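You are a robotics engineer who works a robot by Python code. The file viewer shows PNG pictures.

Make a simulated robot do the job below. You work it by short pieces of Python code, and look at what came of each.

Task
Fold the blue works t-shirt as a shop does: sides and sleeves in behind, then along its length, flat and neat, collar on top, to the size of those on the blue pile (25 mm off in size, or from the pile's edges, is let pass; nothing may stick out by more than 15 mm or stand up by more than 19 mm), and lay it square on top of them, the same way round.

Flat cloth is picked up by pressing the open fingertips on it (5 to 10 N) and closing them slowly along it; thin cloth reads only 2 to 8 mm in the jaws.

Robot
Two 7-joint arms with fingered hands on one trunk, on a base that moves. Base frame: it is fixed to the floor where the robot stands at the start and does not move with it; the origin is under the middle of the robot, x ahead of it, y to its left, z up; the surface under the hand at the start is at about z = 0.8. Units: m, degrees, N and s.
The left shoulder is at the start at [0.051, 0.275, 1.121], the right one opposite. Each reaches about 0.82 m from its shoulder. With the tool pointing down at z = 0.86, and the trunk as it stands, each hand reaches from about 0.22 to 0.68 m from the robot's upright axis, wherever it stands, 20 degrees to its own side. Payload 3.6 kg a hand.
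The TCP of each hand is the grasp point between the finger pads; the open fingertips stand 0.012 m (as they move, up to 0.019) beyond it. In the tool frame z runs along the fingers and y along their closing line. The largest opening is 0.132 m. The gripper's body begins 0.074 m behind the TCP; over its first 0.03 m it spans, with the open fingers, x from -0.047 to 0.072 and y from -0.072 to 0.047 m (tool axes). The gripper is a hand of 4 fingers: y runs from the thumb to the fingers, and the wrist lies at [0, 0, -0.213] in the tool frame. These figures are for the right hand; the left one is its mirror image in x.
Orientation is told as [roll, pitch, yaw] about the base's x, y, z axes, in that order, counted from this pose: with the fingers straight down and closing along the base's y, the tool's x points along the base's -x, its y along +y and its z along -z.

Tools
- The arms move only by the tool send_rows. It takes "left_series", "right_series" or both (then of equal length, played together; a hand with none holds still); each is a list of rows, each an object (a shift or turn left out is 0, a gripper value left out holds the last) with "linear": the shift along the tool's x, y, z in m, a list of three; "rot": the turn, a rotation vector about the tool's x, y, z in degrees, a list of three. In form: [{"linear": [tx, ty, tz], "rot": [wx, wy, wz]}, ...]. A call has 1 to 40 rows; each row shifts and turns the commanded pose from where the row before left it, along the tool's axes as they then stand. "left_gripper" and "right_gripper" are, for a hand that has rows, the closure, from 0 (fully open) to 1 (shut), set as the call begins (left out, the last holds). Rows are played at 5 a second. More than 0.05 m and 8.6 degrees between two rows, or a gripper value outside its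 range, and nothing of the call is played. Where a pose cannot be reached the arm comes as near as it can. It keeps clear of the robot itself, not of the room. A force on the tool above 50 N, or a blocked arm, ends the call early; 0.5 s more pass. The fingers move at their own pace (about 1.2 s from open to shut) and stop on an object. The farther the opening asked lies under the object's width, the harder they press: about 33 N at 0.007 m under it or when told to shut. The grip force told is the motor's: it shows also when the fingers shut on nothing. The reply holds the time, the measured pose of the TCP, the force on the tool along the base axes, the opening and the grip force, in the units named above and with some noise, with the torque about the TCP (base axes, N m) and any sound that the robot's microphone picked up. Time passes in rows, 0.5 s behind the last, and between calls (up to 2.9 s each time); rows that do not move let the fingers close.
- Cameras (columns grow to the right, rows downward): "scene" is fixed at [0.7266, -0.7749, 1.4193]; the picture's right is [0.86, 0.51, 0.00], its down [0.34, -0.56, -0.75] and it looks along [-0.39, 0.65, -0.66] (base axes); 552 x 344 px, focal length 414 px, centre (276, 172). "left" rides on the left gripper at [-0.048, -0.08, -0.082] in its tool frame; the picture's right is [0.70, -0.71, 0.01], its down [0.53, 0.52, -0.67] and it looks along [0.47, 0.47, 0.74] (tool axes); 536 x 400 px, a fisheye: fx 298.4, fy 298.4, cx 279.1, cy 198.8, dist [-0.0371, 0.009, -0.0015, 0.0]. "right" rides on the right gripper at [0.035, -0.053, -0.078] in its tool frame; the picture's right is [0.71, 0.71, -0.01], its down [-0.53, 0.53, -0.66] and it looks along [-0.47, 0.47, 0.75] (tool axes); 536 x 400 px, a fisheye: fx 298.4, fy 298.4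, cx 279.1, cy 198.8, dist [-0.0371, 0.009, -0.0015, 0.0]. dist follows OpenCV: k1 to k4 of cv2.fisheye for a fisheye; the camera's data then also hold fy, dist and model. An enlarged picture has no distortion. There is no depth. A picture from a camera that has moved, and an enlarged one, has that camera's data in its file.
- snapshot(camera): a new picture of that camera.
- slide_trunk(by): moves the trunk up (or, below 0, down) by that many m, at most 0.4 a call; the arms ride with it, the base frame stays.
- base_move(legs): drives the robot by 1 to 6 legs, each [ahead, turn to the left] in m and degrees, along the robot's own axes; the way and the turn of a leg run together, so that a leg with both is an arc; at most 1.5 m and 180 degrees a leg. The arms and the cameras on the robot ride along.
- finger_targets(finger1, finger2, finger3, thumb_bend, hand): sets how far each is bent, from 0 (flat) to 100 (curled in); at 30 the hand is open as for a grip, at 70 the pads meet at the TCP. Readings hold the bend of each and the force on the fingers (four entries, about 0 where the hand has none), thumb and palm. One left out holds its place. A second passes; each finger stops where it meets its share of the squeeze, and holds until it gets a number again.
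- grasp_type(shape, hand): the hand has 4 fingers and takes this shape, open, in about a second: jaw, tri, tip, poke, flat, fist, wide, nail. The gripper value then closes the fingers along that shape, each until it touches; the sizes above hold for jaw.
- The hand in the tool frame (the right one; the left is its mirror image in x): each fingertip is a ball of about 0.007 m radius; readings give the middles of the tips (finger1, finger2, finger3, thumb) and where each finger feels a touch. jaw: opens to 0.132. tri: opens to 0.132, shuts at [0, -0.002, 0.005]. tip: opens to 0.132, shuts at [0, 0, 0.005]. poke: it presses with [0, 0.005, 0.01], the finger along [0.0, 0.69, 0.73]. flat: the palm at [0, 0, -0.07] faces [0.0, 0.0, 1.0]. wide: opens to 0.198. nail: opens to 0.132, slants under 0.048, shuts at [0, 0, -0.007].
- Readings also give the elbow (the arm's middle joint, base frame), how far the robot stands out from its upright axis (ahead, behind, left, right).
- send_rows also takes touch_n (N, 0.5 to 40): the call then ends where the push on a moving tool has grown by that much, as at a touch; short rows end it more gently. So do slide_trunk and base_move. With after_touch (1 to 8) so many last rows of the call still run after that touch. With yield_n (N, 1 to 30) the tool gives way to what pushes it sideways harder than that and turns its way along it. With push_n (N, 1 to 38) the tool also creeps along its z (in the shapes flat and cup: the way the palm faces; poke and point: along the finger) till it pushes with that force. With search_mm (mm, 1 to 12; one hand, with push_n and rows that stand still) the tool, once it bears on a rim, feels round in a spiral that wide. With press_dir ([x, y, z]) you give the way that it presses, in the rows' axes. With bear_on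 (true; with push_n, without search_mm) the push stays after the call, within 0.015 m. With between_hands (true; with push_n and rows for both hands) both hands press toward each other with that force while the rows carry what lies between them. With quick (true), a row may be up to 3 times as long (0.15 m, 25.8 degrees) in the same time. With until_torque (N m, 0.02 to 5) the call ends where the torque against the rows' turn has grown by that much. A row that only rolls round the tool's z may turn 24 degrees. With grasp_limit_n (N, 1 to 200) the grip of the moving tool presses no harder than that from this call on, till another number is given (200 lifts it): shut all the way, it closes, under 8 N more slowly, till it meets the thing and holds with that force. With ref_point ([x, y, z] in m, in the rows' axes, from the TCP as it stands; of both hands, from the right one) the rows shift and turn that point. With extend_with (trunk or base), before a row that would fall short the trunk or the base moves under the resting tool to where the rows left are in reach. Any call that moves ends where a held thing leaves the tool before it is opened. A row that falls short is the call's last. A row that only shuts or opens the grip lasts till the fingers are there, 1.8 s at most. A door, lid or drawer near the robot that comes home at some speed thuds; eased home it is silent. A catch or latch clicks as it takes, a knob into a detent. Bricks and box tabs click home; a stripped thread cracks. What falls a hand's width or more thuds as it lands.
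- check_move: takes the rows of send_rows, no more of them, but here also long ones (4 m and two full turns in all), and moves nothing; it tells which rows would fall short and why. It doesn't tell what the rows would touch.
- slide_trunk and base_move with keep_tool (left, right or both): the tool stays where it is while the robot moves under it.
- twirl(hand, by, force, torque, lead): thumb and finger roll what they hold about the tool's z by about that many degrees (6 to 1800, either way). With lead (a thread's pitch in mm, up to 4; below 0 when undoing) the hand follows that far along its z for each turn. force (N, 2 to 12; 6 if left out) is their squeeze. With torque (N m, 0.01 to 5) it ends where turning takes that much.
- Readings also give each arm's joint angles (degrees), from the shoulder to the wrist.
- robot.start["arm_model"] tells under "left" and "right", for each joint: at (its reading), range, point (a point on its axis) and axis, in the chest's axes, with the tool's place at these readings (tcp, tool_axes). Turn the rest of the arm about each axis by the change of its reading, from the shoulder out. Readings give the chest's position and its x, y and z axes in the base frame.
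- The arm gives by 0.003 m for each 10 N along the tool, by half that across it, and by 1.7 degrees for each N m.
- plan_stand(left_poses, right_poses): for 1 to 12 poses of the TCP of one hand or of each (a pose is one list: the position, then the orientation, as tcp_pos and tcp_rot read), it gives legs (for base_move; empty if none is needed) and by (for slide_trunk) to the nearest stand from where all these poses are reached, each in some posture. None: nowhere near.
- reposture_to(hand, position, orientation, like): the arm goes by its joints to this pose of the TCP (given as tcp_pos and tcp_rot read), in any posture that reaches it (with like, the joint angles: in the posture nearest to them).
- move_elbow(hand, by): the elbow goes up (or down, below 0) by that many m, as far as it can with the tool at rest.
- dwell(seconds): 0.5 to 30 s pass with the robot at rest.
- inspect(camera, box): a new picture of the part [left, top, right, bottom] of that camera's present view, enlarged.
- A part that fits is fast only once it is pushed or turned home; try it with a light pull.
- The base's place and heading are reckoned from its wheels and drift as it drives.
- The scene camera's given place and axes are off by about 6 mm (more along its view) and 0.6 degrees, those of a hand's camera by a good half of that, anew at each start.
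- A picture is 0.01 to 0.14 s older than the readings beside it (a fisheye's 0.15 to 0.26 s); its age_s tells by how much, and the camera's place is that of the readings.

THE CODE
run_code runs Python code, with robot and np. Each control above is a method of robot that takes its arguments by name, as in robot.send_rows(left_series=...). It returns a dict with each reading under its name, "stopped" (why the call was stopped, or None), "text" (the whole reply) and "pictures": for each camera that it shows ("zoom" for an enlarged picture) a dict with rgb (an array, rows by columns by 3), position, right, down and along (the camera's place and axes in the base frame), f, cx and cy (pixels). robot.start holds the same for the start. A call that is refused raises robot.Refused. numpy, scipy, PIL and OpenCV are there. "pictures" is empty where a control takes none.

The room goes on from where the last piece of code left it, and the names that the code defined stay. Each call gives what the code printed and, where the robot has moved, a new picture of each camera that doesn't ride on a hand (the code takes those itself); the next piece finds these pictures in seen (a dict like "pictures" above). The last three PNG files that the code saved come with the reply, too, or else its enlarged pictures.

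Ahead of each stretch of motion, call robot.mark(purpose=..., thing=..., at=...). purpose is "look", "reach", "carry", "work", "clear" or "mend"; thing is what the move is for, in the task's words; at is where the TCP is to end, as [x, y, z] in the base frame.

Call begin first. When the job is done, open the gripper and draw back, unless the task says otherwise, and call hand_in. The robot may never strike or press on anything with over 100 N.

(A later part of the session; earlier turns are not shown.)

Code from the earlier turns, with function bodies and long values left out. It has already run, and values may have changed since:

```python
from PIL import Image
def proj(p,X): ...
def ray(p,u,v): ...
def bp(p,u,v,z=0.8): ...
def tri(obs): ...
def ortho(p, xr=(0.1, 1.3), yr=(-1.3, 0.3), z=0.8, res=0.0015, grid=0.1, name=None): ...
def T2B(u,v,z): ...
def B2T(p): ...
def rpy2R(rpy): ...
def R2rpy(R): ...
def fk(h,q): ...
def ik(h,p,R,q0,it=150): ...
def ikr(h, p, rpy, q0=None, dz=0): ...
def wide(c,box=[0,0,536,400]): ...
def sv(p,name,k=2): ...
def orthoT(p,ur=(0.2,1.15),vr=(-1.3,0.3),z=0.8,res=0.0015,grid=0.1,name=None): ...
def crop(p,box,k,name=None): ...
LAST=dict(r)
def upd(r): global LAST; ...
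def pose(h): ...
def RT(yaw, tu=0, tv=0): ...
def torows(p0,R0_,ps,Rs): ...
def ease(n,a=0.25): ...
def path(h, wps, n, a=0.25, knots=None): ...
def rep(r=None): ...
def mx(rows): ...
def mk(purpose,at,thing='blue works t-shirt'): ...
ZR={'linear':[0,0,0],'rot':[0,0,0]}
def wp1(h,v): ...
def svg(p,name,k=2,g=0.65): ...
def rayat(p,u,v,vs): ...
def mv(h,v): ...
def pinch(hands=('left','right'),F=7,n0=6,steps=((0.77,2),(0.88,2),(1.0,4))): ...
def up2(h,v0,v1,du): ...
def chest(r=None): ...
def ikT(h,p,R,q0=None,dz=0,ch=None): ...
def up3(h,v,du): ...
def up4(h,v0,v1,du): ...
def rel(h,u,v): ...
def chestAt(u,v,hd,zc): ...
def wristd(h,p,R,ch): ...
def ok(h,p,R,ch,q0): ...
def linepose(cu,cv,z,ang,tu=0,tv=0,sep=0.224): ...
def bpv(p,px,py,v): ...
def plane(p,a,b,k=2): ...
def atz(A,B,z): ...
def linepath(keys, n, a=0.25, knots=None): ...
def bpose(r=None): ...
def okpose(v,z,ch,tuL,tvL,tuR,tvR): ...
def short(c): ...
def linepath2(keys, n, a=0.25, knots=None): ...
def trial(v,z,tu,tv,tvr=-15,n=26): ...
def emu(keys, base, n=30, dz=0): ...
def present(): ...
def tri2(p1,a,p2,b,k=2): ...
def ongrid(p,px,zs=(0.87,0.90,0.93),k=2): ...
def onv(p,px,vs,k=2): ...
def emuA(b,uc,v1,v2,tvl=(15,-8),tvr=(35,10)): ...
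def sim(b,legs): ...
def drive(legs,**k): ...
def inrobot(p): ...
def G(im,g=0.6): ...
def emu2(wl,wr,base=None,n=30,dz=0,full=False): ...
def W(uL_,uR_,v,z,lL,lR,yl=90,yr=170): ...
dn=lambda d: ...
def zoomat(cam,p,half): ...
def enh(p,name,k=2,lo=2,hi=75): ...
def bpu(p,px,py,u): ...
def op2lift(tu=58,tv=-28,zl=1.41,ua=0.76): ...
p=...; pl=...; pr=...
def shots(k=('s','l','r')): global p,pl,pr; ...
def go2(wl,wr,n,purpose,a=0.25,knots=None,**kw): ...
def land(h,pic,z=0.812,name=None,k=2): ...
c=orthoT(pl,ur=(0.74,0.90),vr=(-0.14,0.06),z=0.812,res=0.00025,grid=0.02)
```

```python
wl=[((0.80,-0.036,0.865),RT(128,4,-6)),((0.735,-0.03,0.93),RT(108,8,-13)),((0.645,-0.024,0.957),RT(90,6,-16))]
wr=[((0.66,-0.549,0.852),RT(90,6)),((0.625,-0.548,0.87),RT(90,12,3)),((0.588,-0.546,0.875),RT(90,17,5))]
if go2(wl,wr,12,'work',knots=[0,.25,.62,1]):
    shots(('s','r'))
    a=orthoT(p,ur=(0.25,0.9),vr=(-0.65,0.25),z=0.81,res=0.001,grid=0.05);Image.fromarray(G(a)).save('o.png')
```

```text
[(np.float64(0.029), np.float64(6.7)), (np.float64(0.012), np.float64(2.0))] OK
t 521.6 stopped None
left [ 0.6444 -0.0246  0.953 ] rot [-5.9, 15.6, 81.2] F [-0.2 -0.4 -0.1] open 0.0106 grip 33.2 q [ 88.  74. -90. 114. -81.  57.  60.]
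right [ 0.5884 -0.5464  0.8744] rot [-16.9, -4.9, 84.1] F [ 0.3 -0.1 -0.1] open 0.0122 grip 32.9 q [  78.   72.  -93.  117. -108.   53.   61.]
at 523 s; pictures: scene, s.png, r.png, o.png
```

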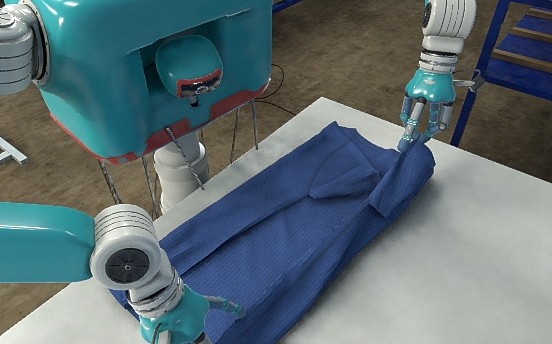

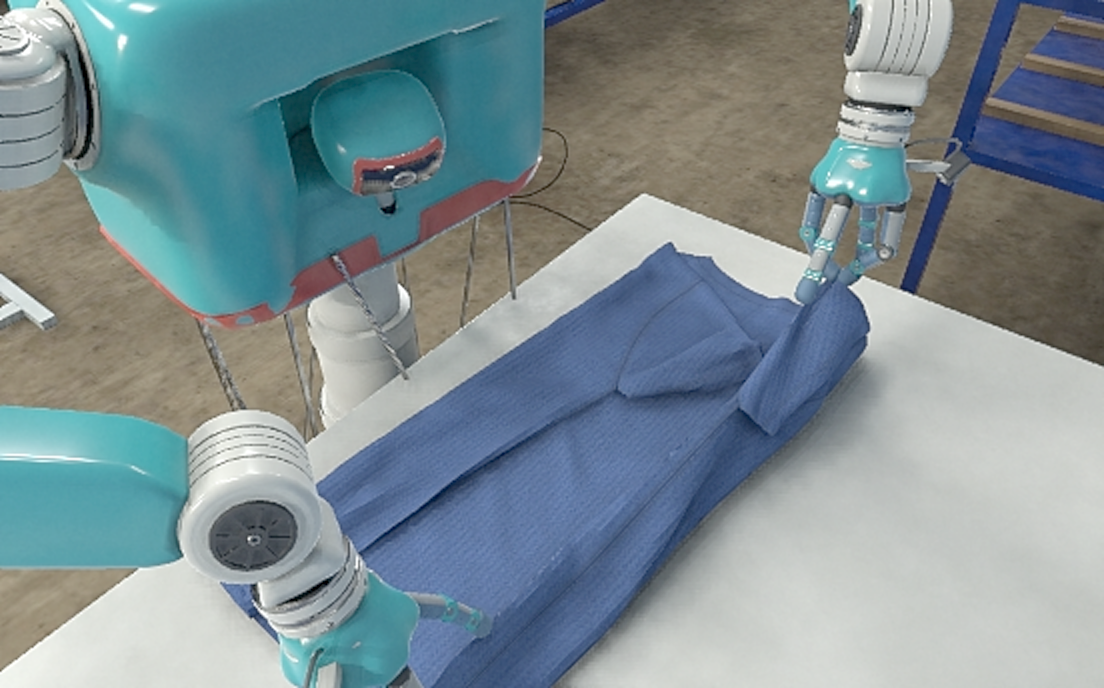

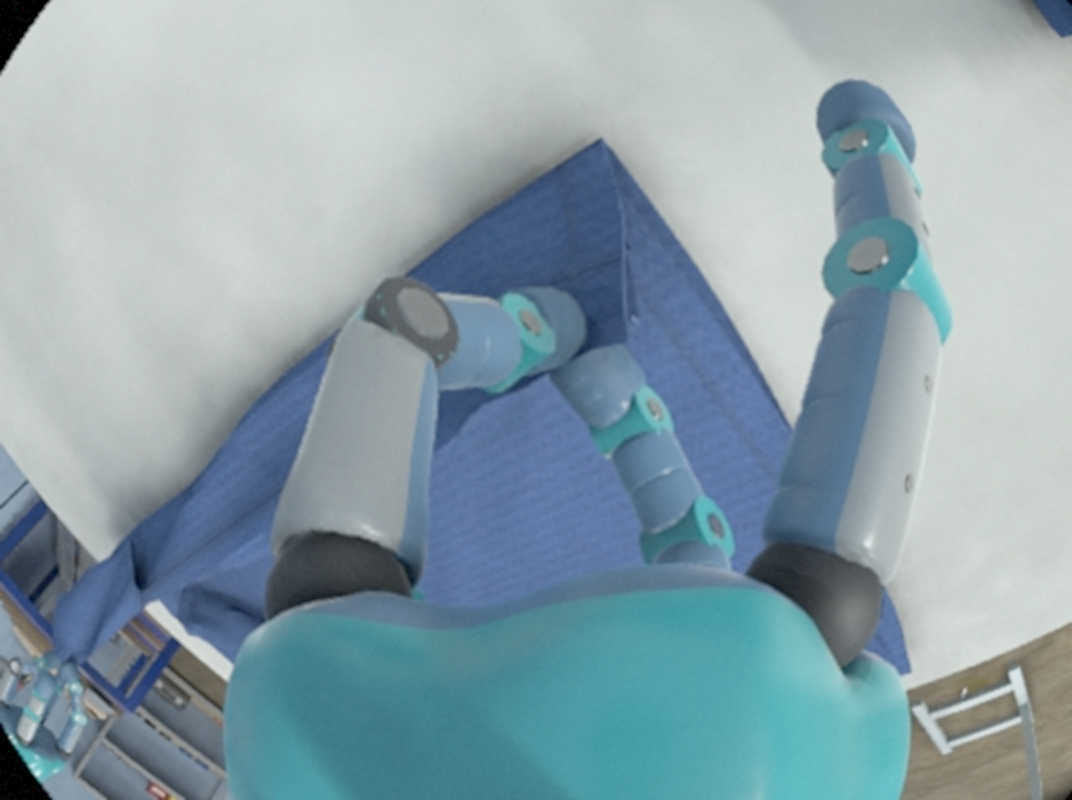

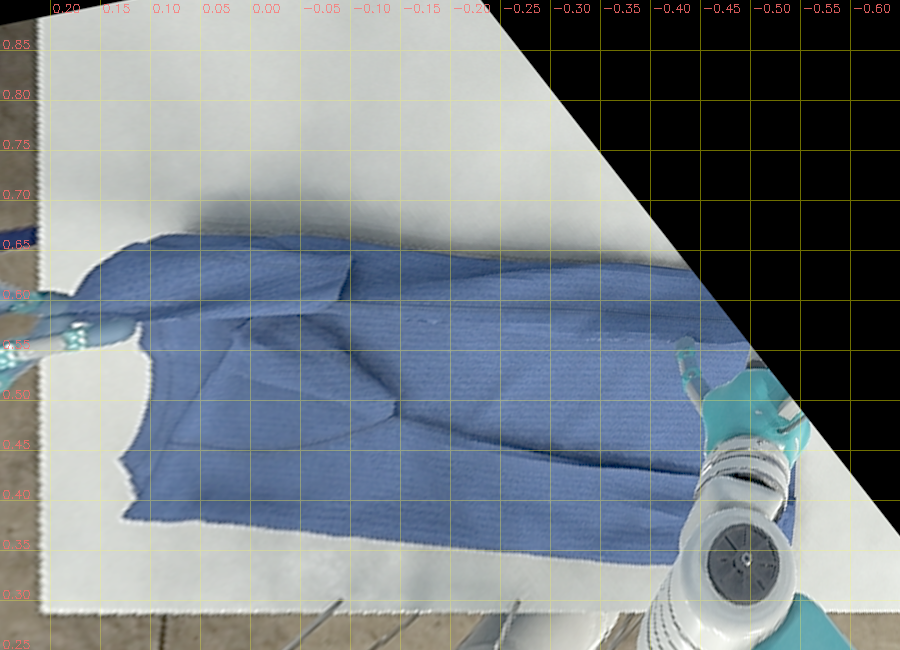

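```python
print('hem far',B2T(bp(pr,301,70,0.808)).round(3),'hem near',B2T(bp(pr,455,336,0.81)).round(3))
wl=[((0.575,-0.02,0.945),RT(74,5,-14)),((0.52,-0.018,0.912),RT(60,4,-10)),((0.492,-0.018,0.882),RT(52,3,-8))]
wr=[((0.562,-0.544,0.872),RT(89,20,6)),((0.54,-0.542,0.863),RT(88,23,7)),((0.528,-0.541,0.854),RT(87,25,7))]
if go2(wl,wr,10,'work',knots=[0,.4,.76,1]):
    shots(('s','r'))
    a=orthoT(p,ur=(0.25,0.9),vr=(-0.65,0.25),z=0.81,res=0.001,grid=0.05);Image.fromarray(G(a)).save('o.png')
```

```text
hem far [ 0.618 -0.569  0.808] hem near [ 0.326 -0.542  0.81 ]
[(np.float64(0.024), np.float64(5.3)), (np.float64(0.009), np.float64(1.2))] OK
t 525.5 stopped None
left [ 0.4923 -0.0194  0.8812] rot [-7.3, 4.3, 44.6] F [-0.1 -0.1  0.3] open 0.0106 grip 33.1 q [  83.   74.  -99.  142. -109.   59.   57.]
right [ 0.5278 -0.5406  0.8532] rot [-24.8, -7.5, 83.4] F [ 0.3 -0.1 -0.2] open 0.0122 grip 32.9 q [  67.   79.  -92.  133. -134.   50.   80.]
at 527 s; pictures: scene, s.png, r.png, o.png
```

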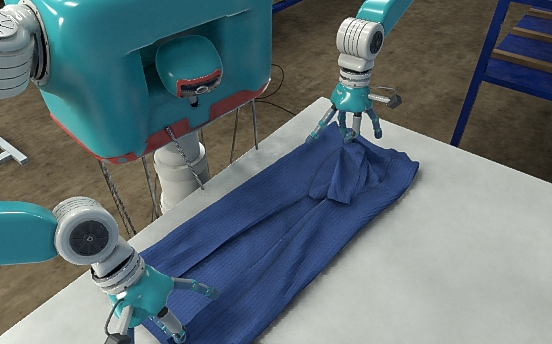

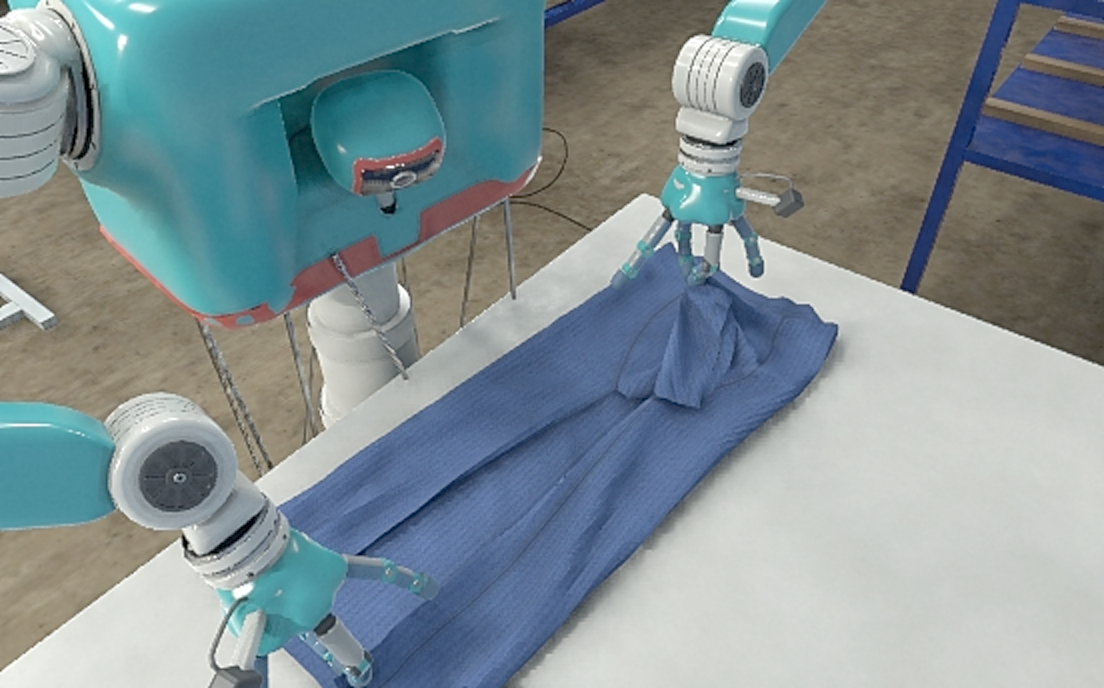

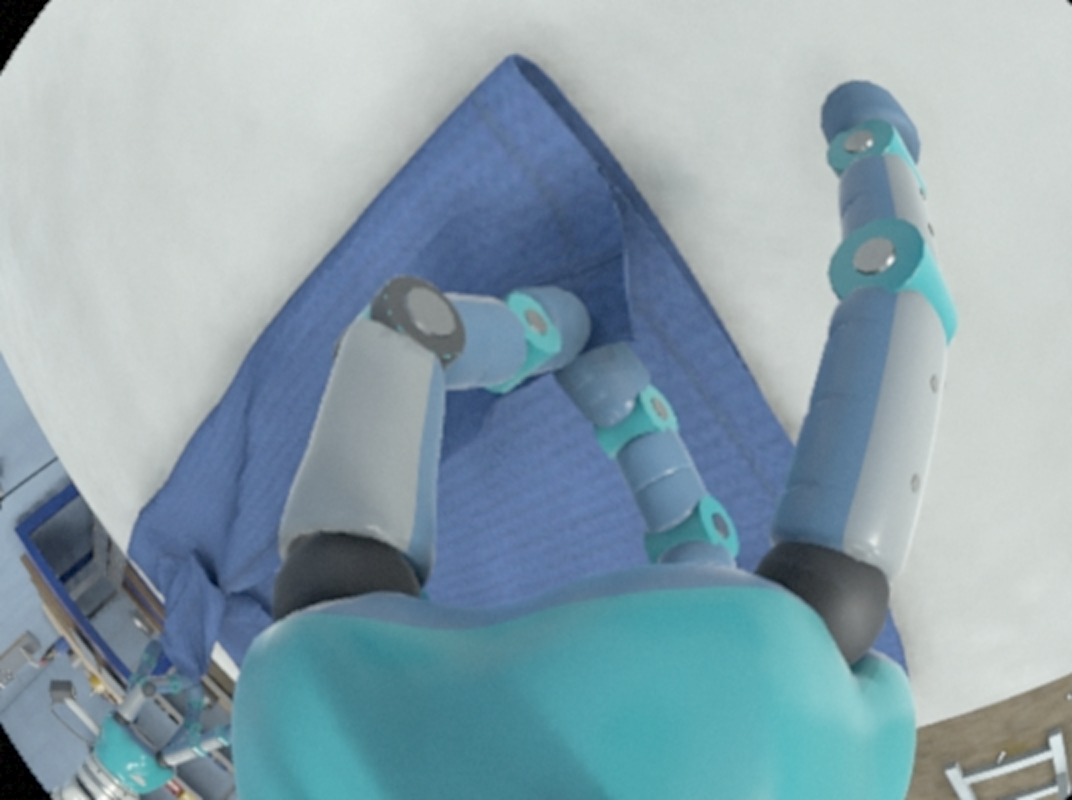

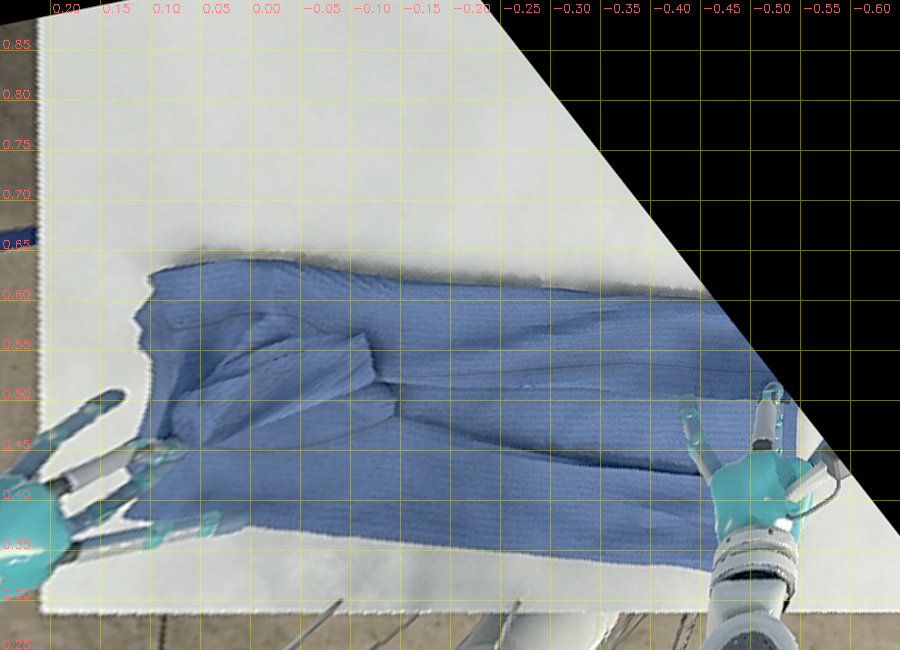

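```python
print('hem far',B2T(bp(pr,515/2,28,0.81)).round(3))
wl=[((0.476,-0.021,0.858),RT(48,0,-6)),((0.463,-0.025,0.838),RT(45,-2,-5))]
wr=[((0.517,-0.54,0.842),RT(87,25,6)),((0.508,-0.539,0.832),RT(87,25,5))]
if go2(wl,wr,6,'work',knots=[0,.5,1]):
    shots(('r',))
    z1=wide('scene',[280,120,430,230]);svg(z1,'a.png',k=2,g=0.55)
    a=orthoT(p,ur=(0.25,0.75),vr=(-0.65,0.25),z=0.81,res=0.001,grid=0.05);Image.fromarray(G(a)).save('o.png')
```

```text
hem far [ 0.597 -0.565  0.81 ]
[(np.float64(0.012), np.float64(2.3)), (np.float64(0.007), np.float64(0.5))] OK
t 530.3 stopped None
left [ 0.4633 -0.0258  0.8373] rot [-2.4, 4.6, 37.4] F [-0.3 -0.4 -0.1] open 0.0106 grip 33.2 q [  78.   67. -102.  140. -114.   60.   55.]
right [ 0.5083 -0.5389  0.8315] rot [-25.1, -6.0, 82.0] F [ 0.4 -0.1 -0.2] open 0.0122 grip 33.4 q [  63.   78.  -93.  135. -143.   53.   87.]
at 531 s; pictures: scene, r.png, a.png, o.png
```

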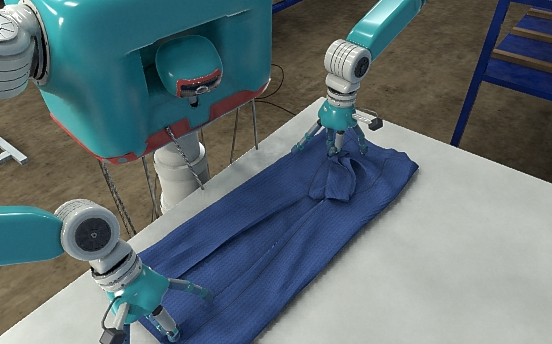

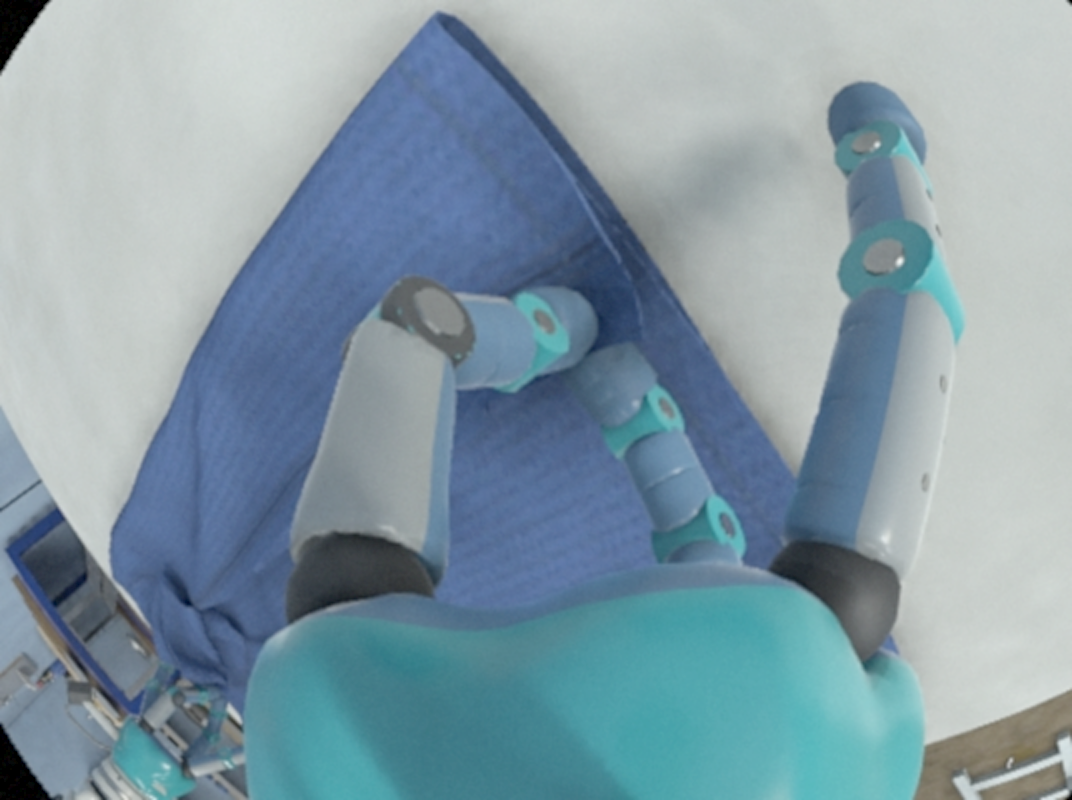

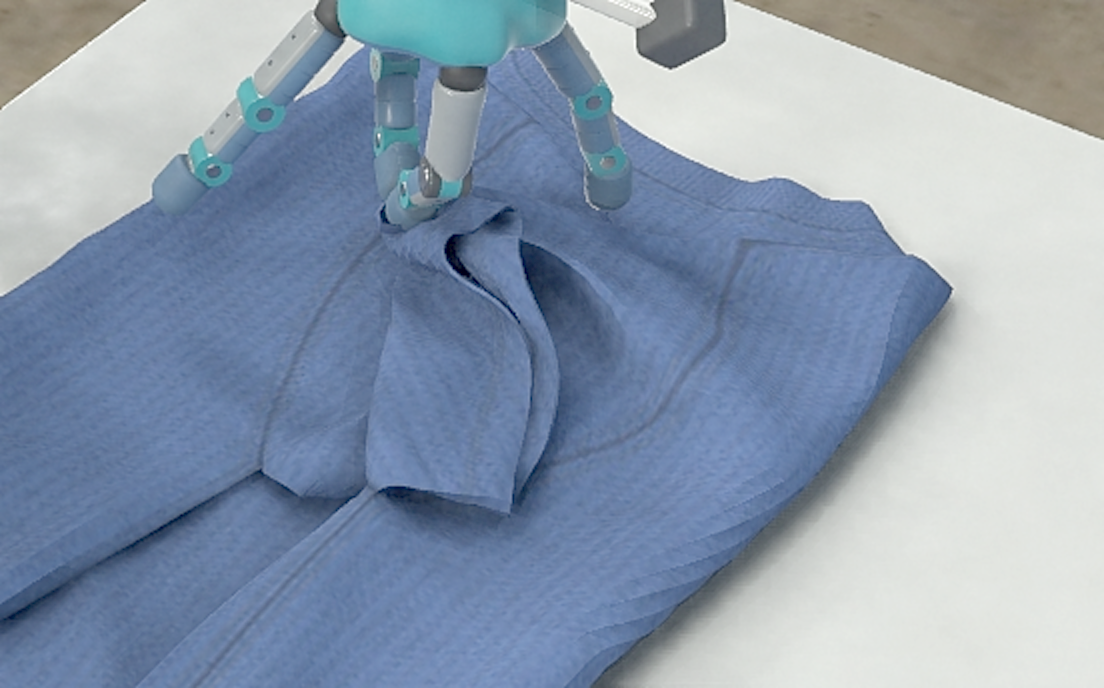

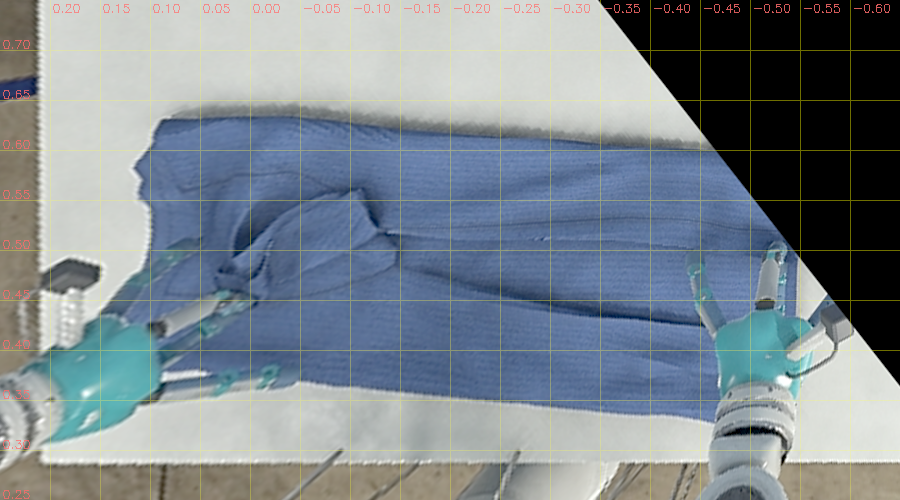

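```python
mk('clear',(0.49,-0.05,0.90))
r=upd(robot.send_rows(left_series=[ZR]*2,right_series=[ZR]*2,left_gripper=0.76,right_gripper=0.76))
wl=[((0.46,-0.022,0.868),RT(50,-2,-4)),((0.50,-0.06,0.905),RT(85,0,0))]
wr=[((0.497,-0.54,0.858),RT(87,20,4)),((0.47,-0.55,0.92),RT(87,0,0))]
if go2(wl,wr,8,'clear',knots=[0,.35,1]):
    shots(('l','r'))
    z1=wide('scene',[280,120,430,230]);svg(z1,'a.png',k=2,g=0.55)
```

```text
[(np.float64(0.02), np.float64(9.0)), (np.float64(0.018), np.float64(5.2))] OK
Traceback (most recent call last):
  File "code188", line 6, in <module>
    if go2(wl,wr,8,'clear',knots=[0,.35,1]):
       ~~~^^^^^^^^^^^^^^^^^^^^^^^^^^^^^^^^^
  File "code158", line 16, in go2
    upd(robot.send_rows(**ser,**kw));rep();return True
        ~~~~~~~~~~~~~~~^^^^^^^^^^^^
Refused: row 5 steps farther than a row can; nothing moved
at 532 s; pictures: scene
```

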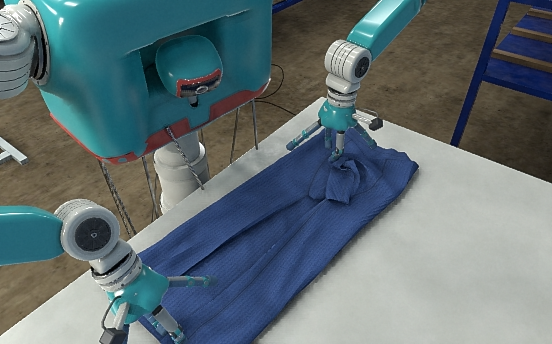

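```python
upd(r)
def go2(wl,wr,n,purpose,a=0.25,knots=None,**kw):
    while True:
        ser={}
        if wl: ser['left_series']=path('left',wl,n,a=a,knots=knots)
        if wr: ser['right_series']=path('right',wr,n,a=a,knots=knots)
        if all(mx(s)[0]<0.049 and mx(s)[1]<8.4 for s in ser.values()) or n>=40: break
        n+=1
    c=short(robot.check_move(**ser));print(n,[tuple(map(float,mx(s))) for s in ser.values()],c)
    if c!='OK': return False
    mk(purpose,(wl or wr)[-1][0])
    upd(robot.send_rows(**ser,**kw));rep();return True
if go2(wl,wr,9,'clear',knots=[0,.35,1]):
    shots(('l','r'))
    z1=wide('scene',[280,120,430,230]);svg(z1,'a.png',k=2,g=0.55)
```

```text
9 [(0.019, 8.0), (0.016, 4.6)] OK
t 534.3 stopped None
left [ 0.5011 -0.0601  0.9058] rot [0.4, 0.1, 78.0] F [-0.4 -0.2  0.1] open 0.0319 grip 0.0 q [ 89.  61. -94. 135. -96.  70.  93.]
right [ 0.4692 -0.5494  0.92  ] rot [0.1, 0.2, 79.7] F [ 0.4 -0.  -0.2] open 0.0323 grip 0.0 q [ 84.  80. -92. 133. -92.  70.  65.]
at 534 s; pictures: scene, l.png, r.png, a.png
```

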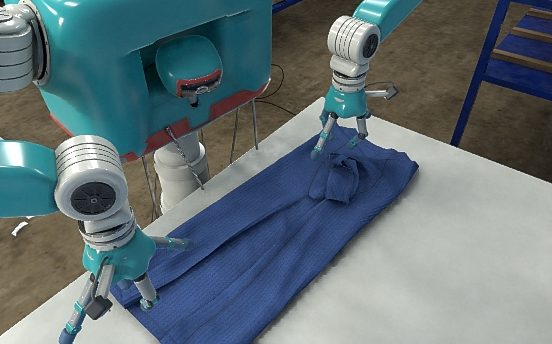

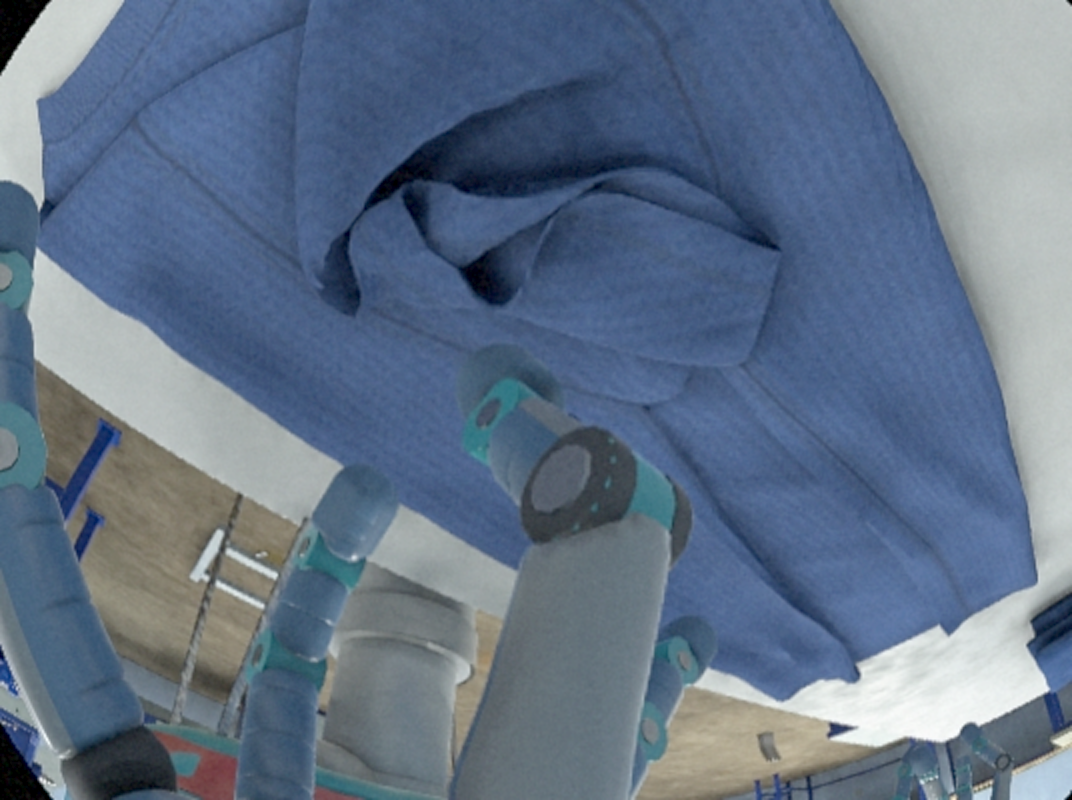

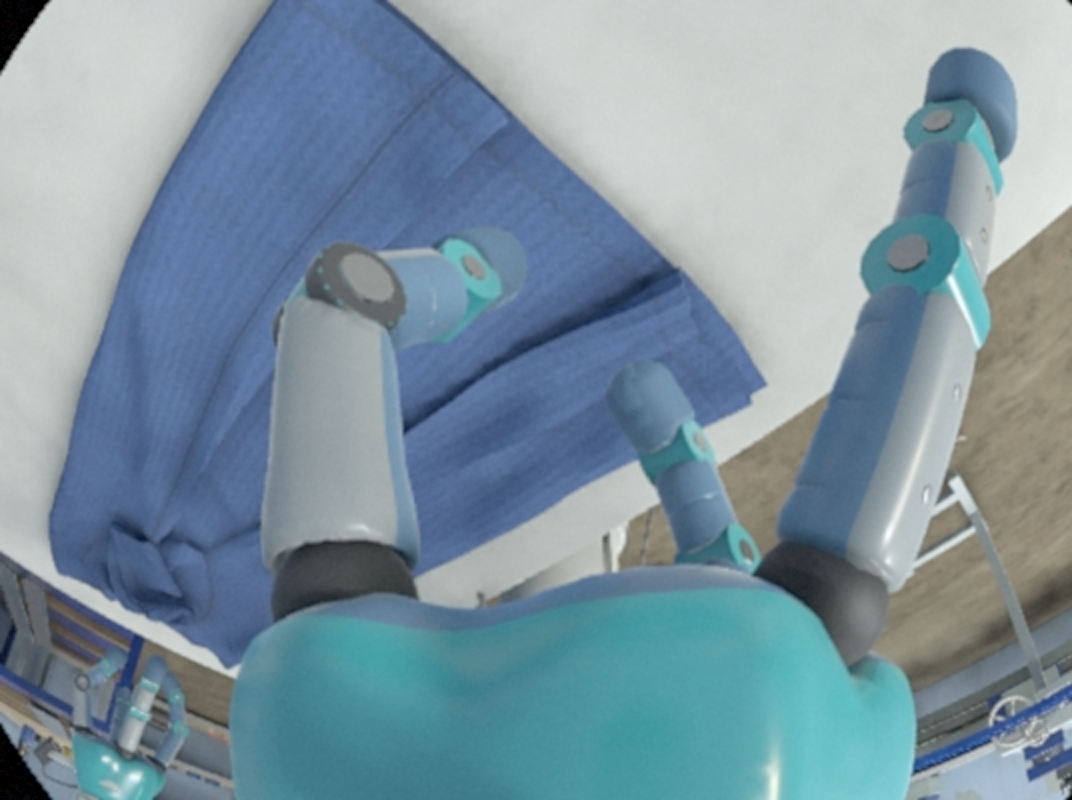

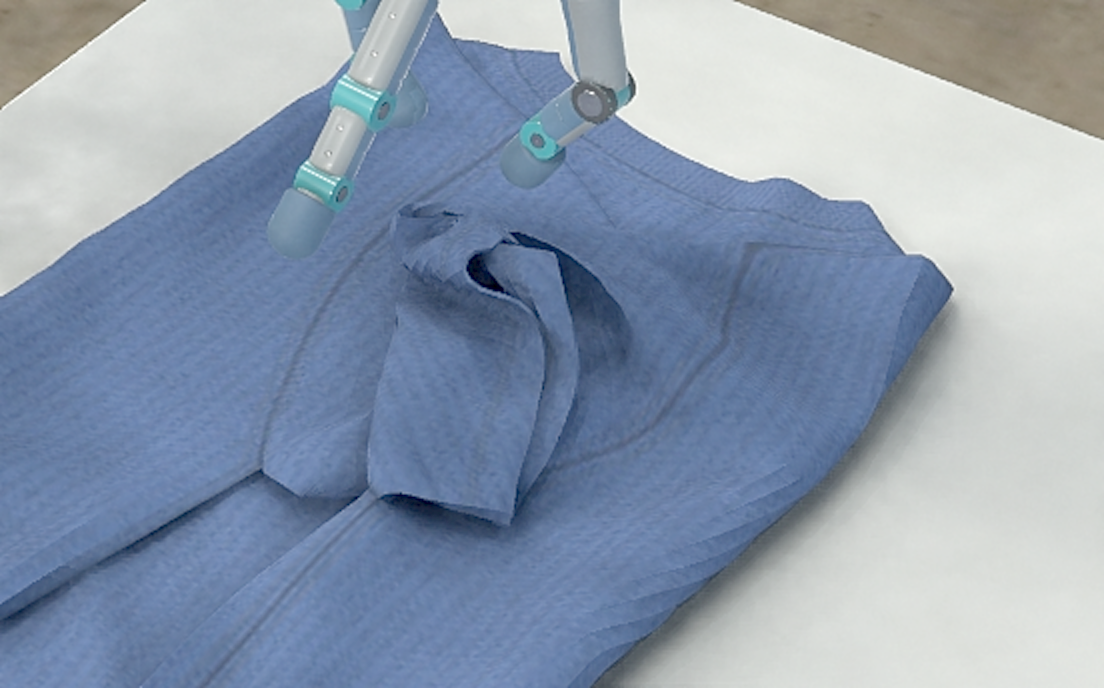

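```python
for nm,a,b in [('corner',(510,524),(778,250)),('armpit',(378,492),(745,365)),('tip',(503,238),(415,183)),('toplayer',(470,268),(500,302)),('pinch',(400,208),(355,313)),('mid top',(543,345),(553,215)),('mid low',(578,385),(640,168)),('low2',(555,252),(465,197)),('near armpit',(262,470),(650,405)),('near sh',(530,120),(140,115)),('collar',(558,52),(38,102))]:
    print(nm,tri2(z1,a,pl,b))
c=orthoT(pl,ur=(0.36,0.66),vr=(-0.25,0.15),z=0.825,res=0.0004,grid=0.05);Image.fromarray(G(c)).save('o3.png')
```

```text
corner (array([ 0.571, -0.126,  0.823]), np.float64(0.001))
armpit (array([ 0.535, -0.149,  0.832]), np.float64(0.001))
tip (array([ 0.514, -0.027,  0.843]), np.float64(0.014))
toplayer (array([ 0.514, -0.062,  0.857]), np.float64(0.002))
pinch (array([ 0.472, -0.034,  0.843]), np.float64(0.006))
mid top (array([ 0.54 , -0.061,  0.84 ]), np.float64(0.007))
mid low (array([ 0.562, -0.07 ,  0.837]), np.float64(0.001))
low2 (array([ 0.533, -0.037,  0.858]), np.float64(0.001))
near armpit (array([ 0.491, -0.149,  0.816]), np.float64(0.0))
near sh (array([0.466, 0.076, 0.812]), np.float64(0.011))
collar (array([0.442, 0.138, 0.802]), np.float64(0.005))
at 534 s; pictures: o3.png
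```

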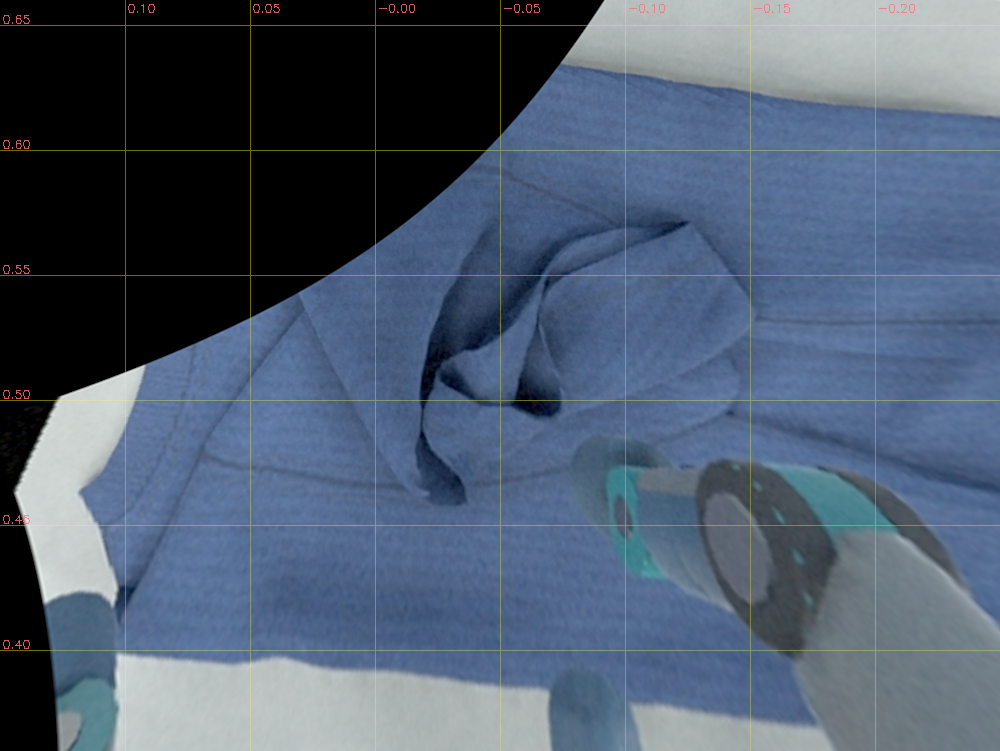

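```python
if go2([((0.52,-0.05,0.88),RT(89)),((0.523,-0.048,0.851),RT(90))],None,6,'mend',knots=[0,.5,1],left_gripper=0.70):
    shots(());svg(pl,'l0.png')
    r=upd(robot.send_rows(left_series=[ZR]*3,left_gripper=1.0));rep()
    if go2([((0.50,-0.048,0.866),RT(88,-4)),((0.465,-0.05,0.862),RT(82,-10)),((0.436,-0.052,0.845),RT(75,-15))],None,9,'mend',knots=[0,.3,.65,1]):
        shots(('l',))
        z1=wide('scene',[260,110,430,230]);svg(z1,'a.png',k=2,g=0.55)
```

```text
6 [(0.016, 1.6)] OK
t 535.8 stopped None
left [ 0.5227 -0.0481  0.8506] rot [0.3, 0.0, 82.9] F [ 0.2  0.3 -0.2] open 0.0395 grip 0.1 q [  81.   60.  -97.  128. -103.   67.   94.]
right [ 0.4691 -0.5493  0.9198] rot [0.1, 0.2, 79.7] F [ 0.2  0.  -0.2] open 0.0323 grip 0.1 q [ 84.  80. -92. 133. -92.  70.  65.]
t 537.2 stopped None
left [ 0.5226 -0.048   0.8509] rot [0.3, 0.0, 82.9] F [ 0.3  0.2 -0.3] open 0.0046 grip 0.1 q [  81.   60.  -97.  128. -103.   67.   94.]
right [ 0.4691 -0.5493  0.9198] rot [0.1, 0.2, 79.7] F [ 0.2  0.  -0.2] open 0.0323 grip 0.0 q [ 84.  80. -92. 133. -92.  70.  65.]
9 [(0.016, 3.6)] OK
t 540.1 stopped None
left [ 0.4358 -0.0515  0.8438] rot [14.3, 3.9, 68.1] F [ 0.2 -0.2 -0.1] open 0.0 grip 32.5 q [ 79.  58. -98. 133. -94.  65.  80.]
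right [ 0.469  -0.5492  0.9199] rot [0.1, 0.2, 79.7] F [ 0.2 -0.1  0. ] open 0.0323 grip 0.1 q [ 84.  80. -92. 133. -92.  70.  65.]
at 540 s; pictures: scene, l0.png, l.png, a.png
```

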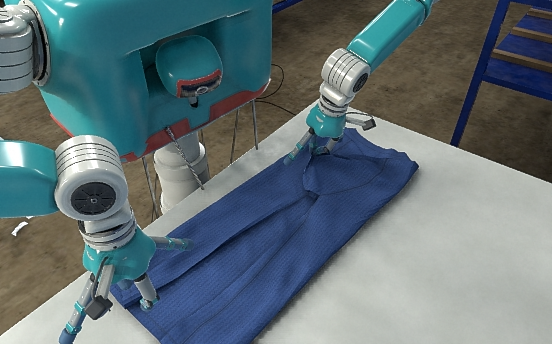

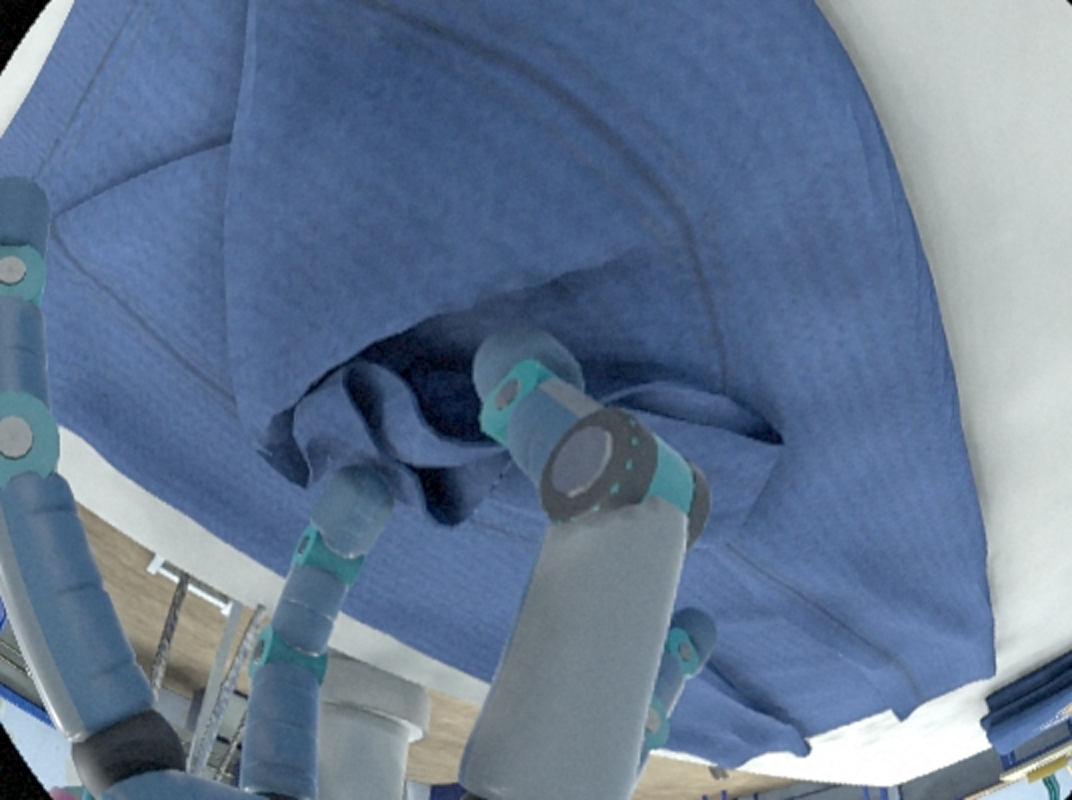

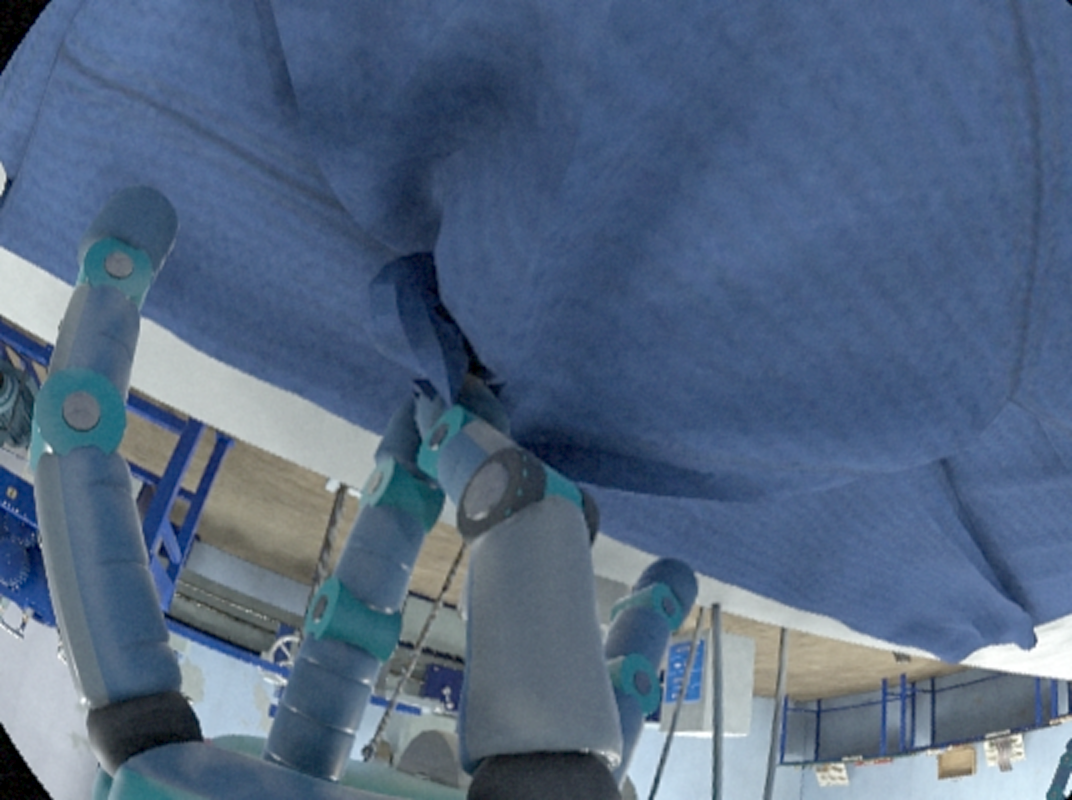

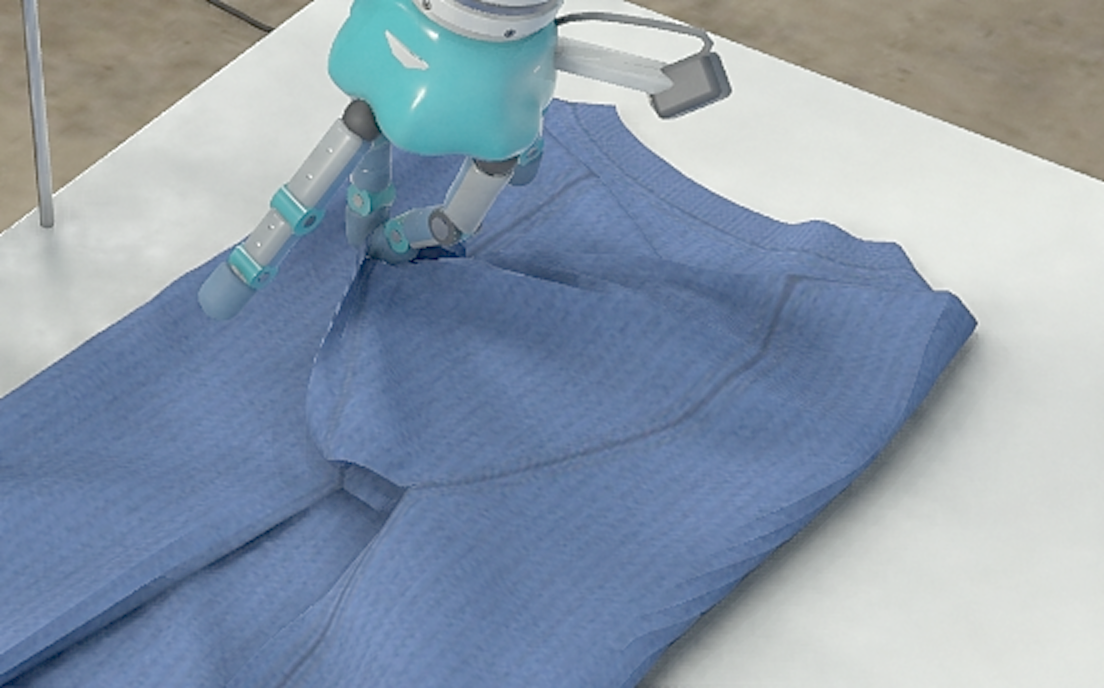

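```python
if go2([((0.421,-0.051,0.832),RT(73,-15))],None,4,'mend'):
    mk('clear',(0.42,-0.06,0.90))
    r=upd(robot.send_rows(left_series=[ZR]*2,left_gripper=0.80))
    if go2([((0.42,-0.052,0.86),RT(73,-16)),((0.47,-0.13,0.95),RT(70,-8))],None,8,'clear',knots=[0,.3,1]):
        shots(('l',))
        z1=wide('scene',[260,110,430,230]);svg(z1,'a.png',k=2,g=0.55)
        a=orthoT(p,ur=(0.25,0.75),vr=(-0.65,0.25),z=0.81,res=0.001,grid=0.05);Image.fromarray(G(a)).save('o.png')
```

```text
4 [(0.006, 0.6)] OK
t 541.4 stopped None
left [ 0.4213 -0.0516  0.8324] rot [14.3, 4.0, 66.5] F [ 0.1 -0.2 -0.2] open 0.0 grip 33.1 q [  77.   56. -100.  135.  -98.   65.   82.]
right [ 0.4691 -0.5492  0.9199] rot [0.1, 0.2, 79.7] F [ 0.2  0.  -0.2] open 0.0323 grip 0.0 q [ 84.  80. -92. 133. -92.  70.  65.]
8 [(0.036, 2.0)] OK
t 545.4 stopped None
left [ 0.4693 -0.1289  0.9507] rot [7.5, 3.1, 63.0] F [-0.4  0.  -0.3] open 0.027 grip 0.0 q [ 94.  50. -87. 129. -79.  73.  82.]
right [ 0.4691 -0.5492  0.9199] rot [0.1, 0.2, 79.7] F [ 0.2 -0.2  0. ] open 0.0323 grip 0.1 q [ 84.  80. -92. 133. -92.  70.  65.]
at 545 s; pictures: scene, l.png, a.png, o.png
```

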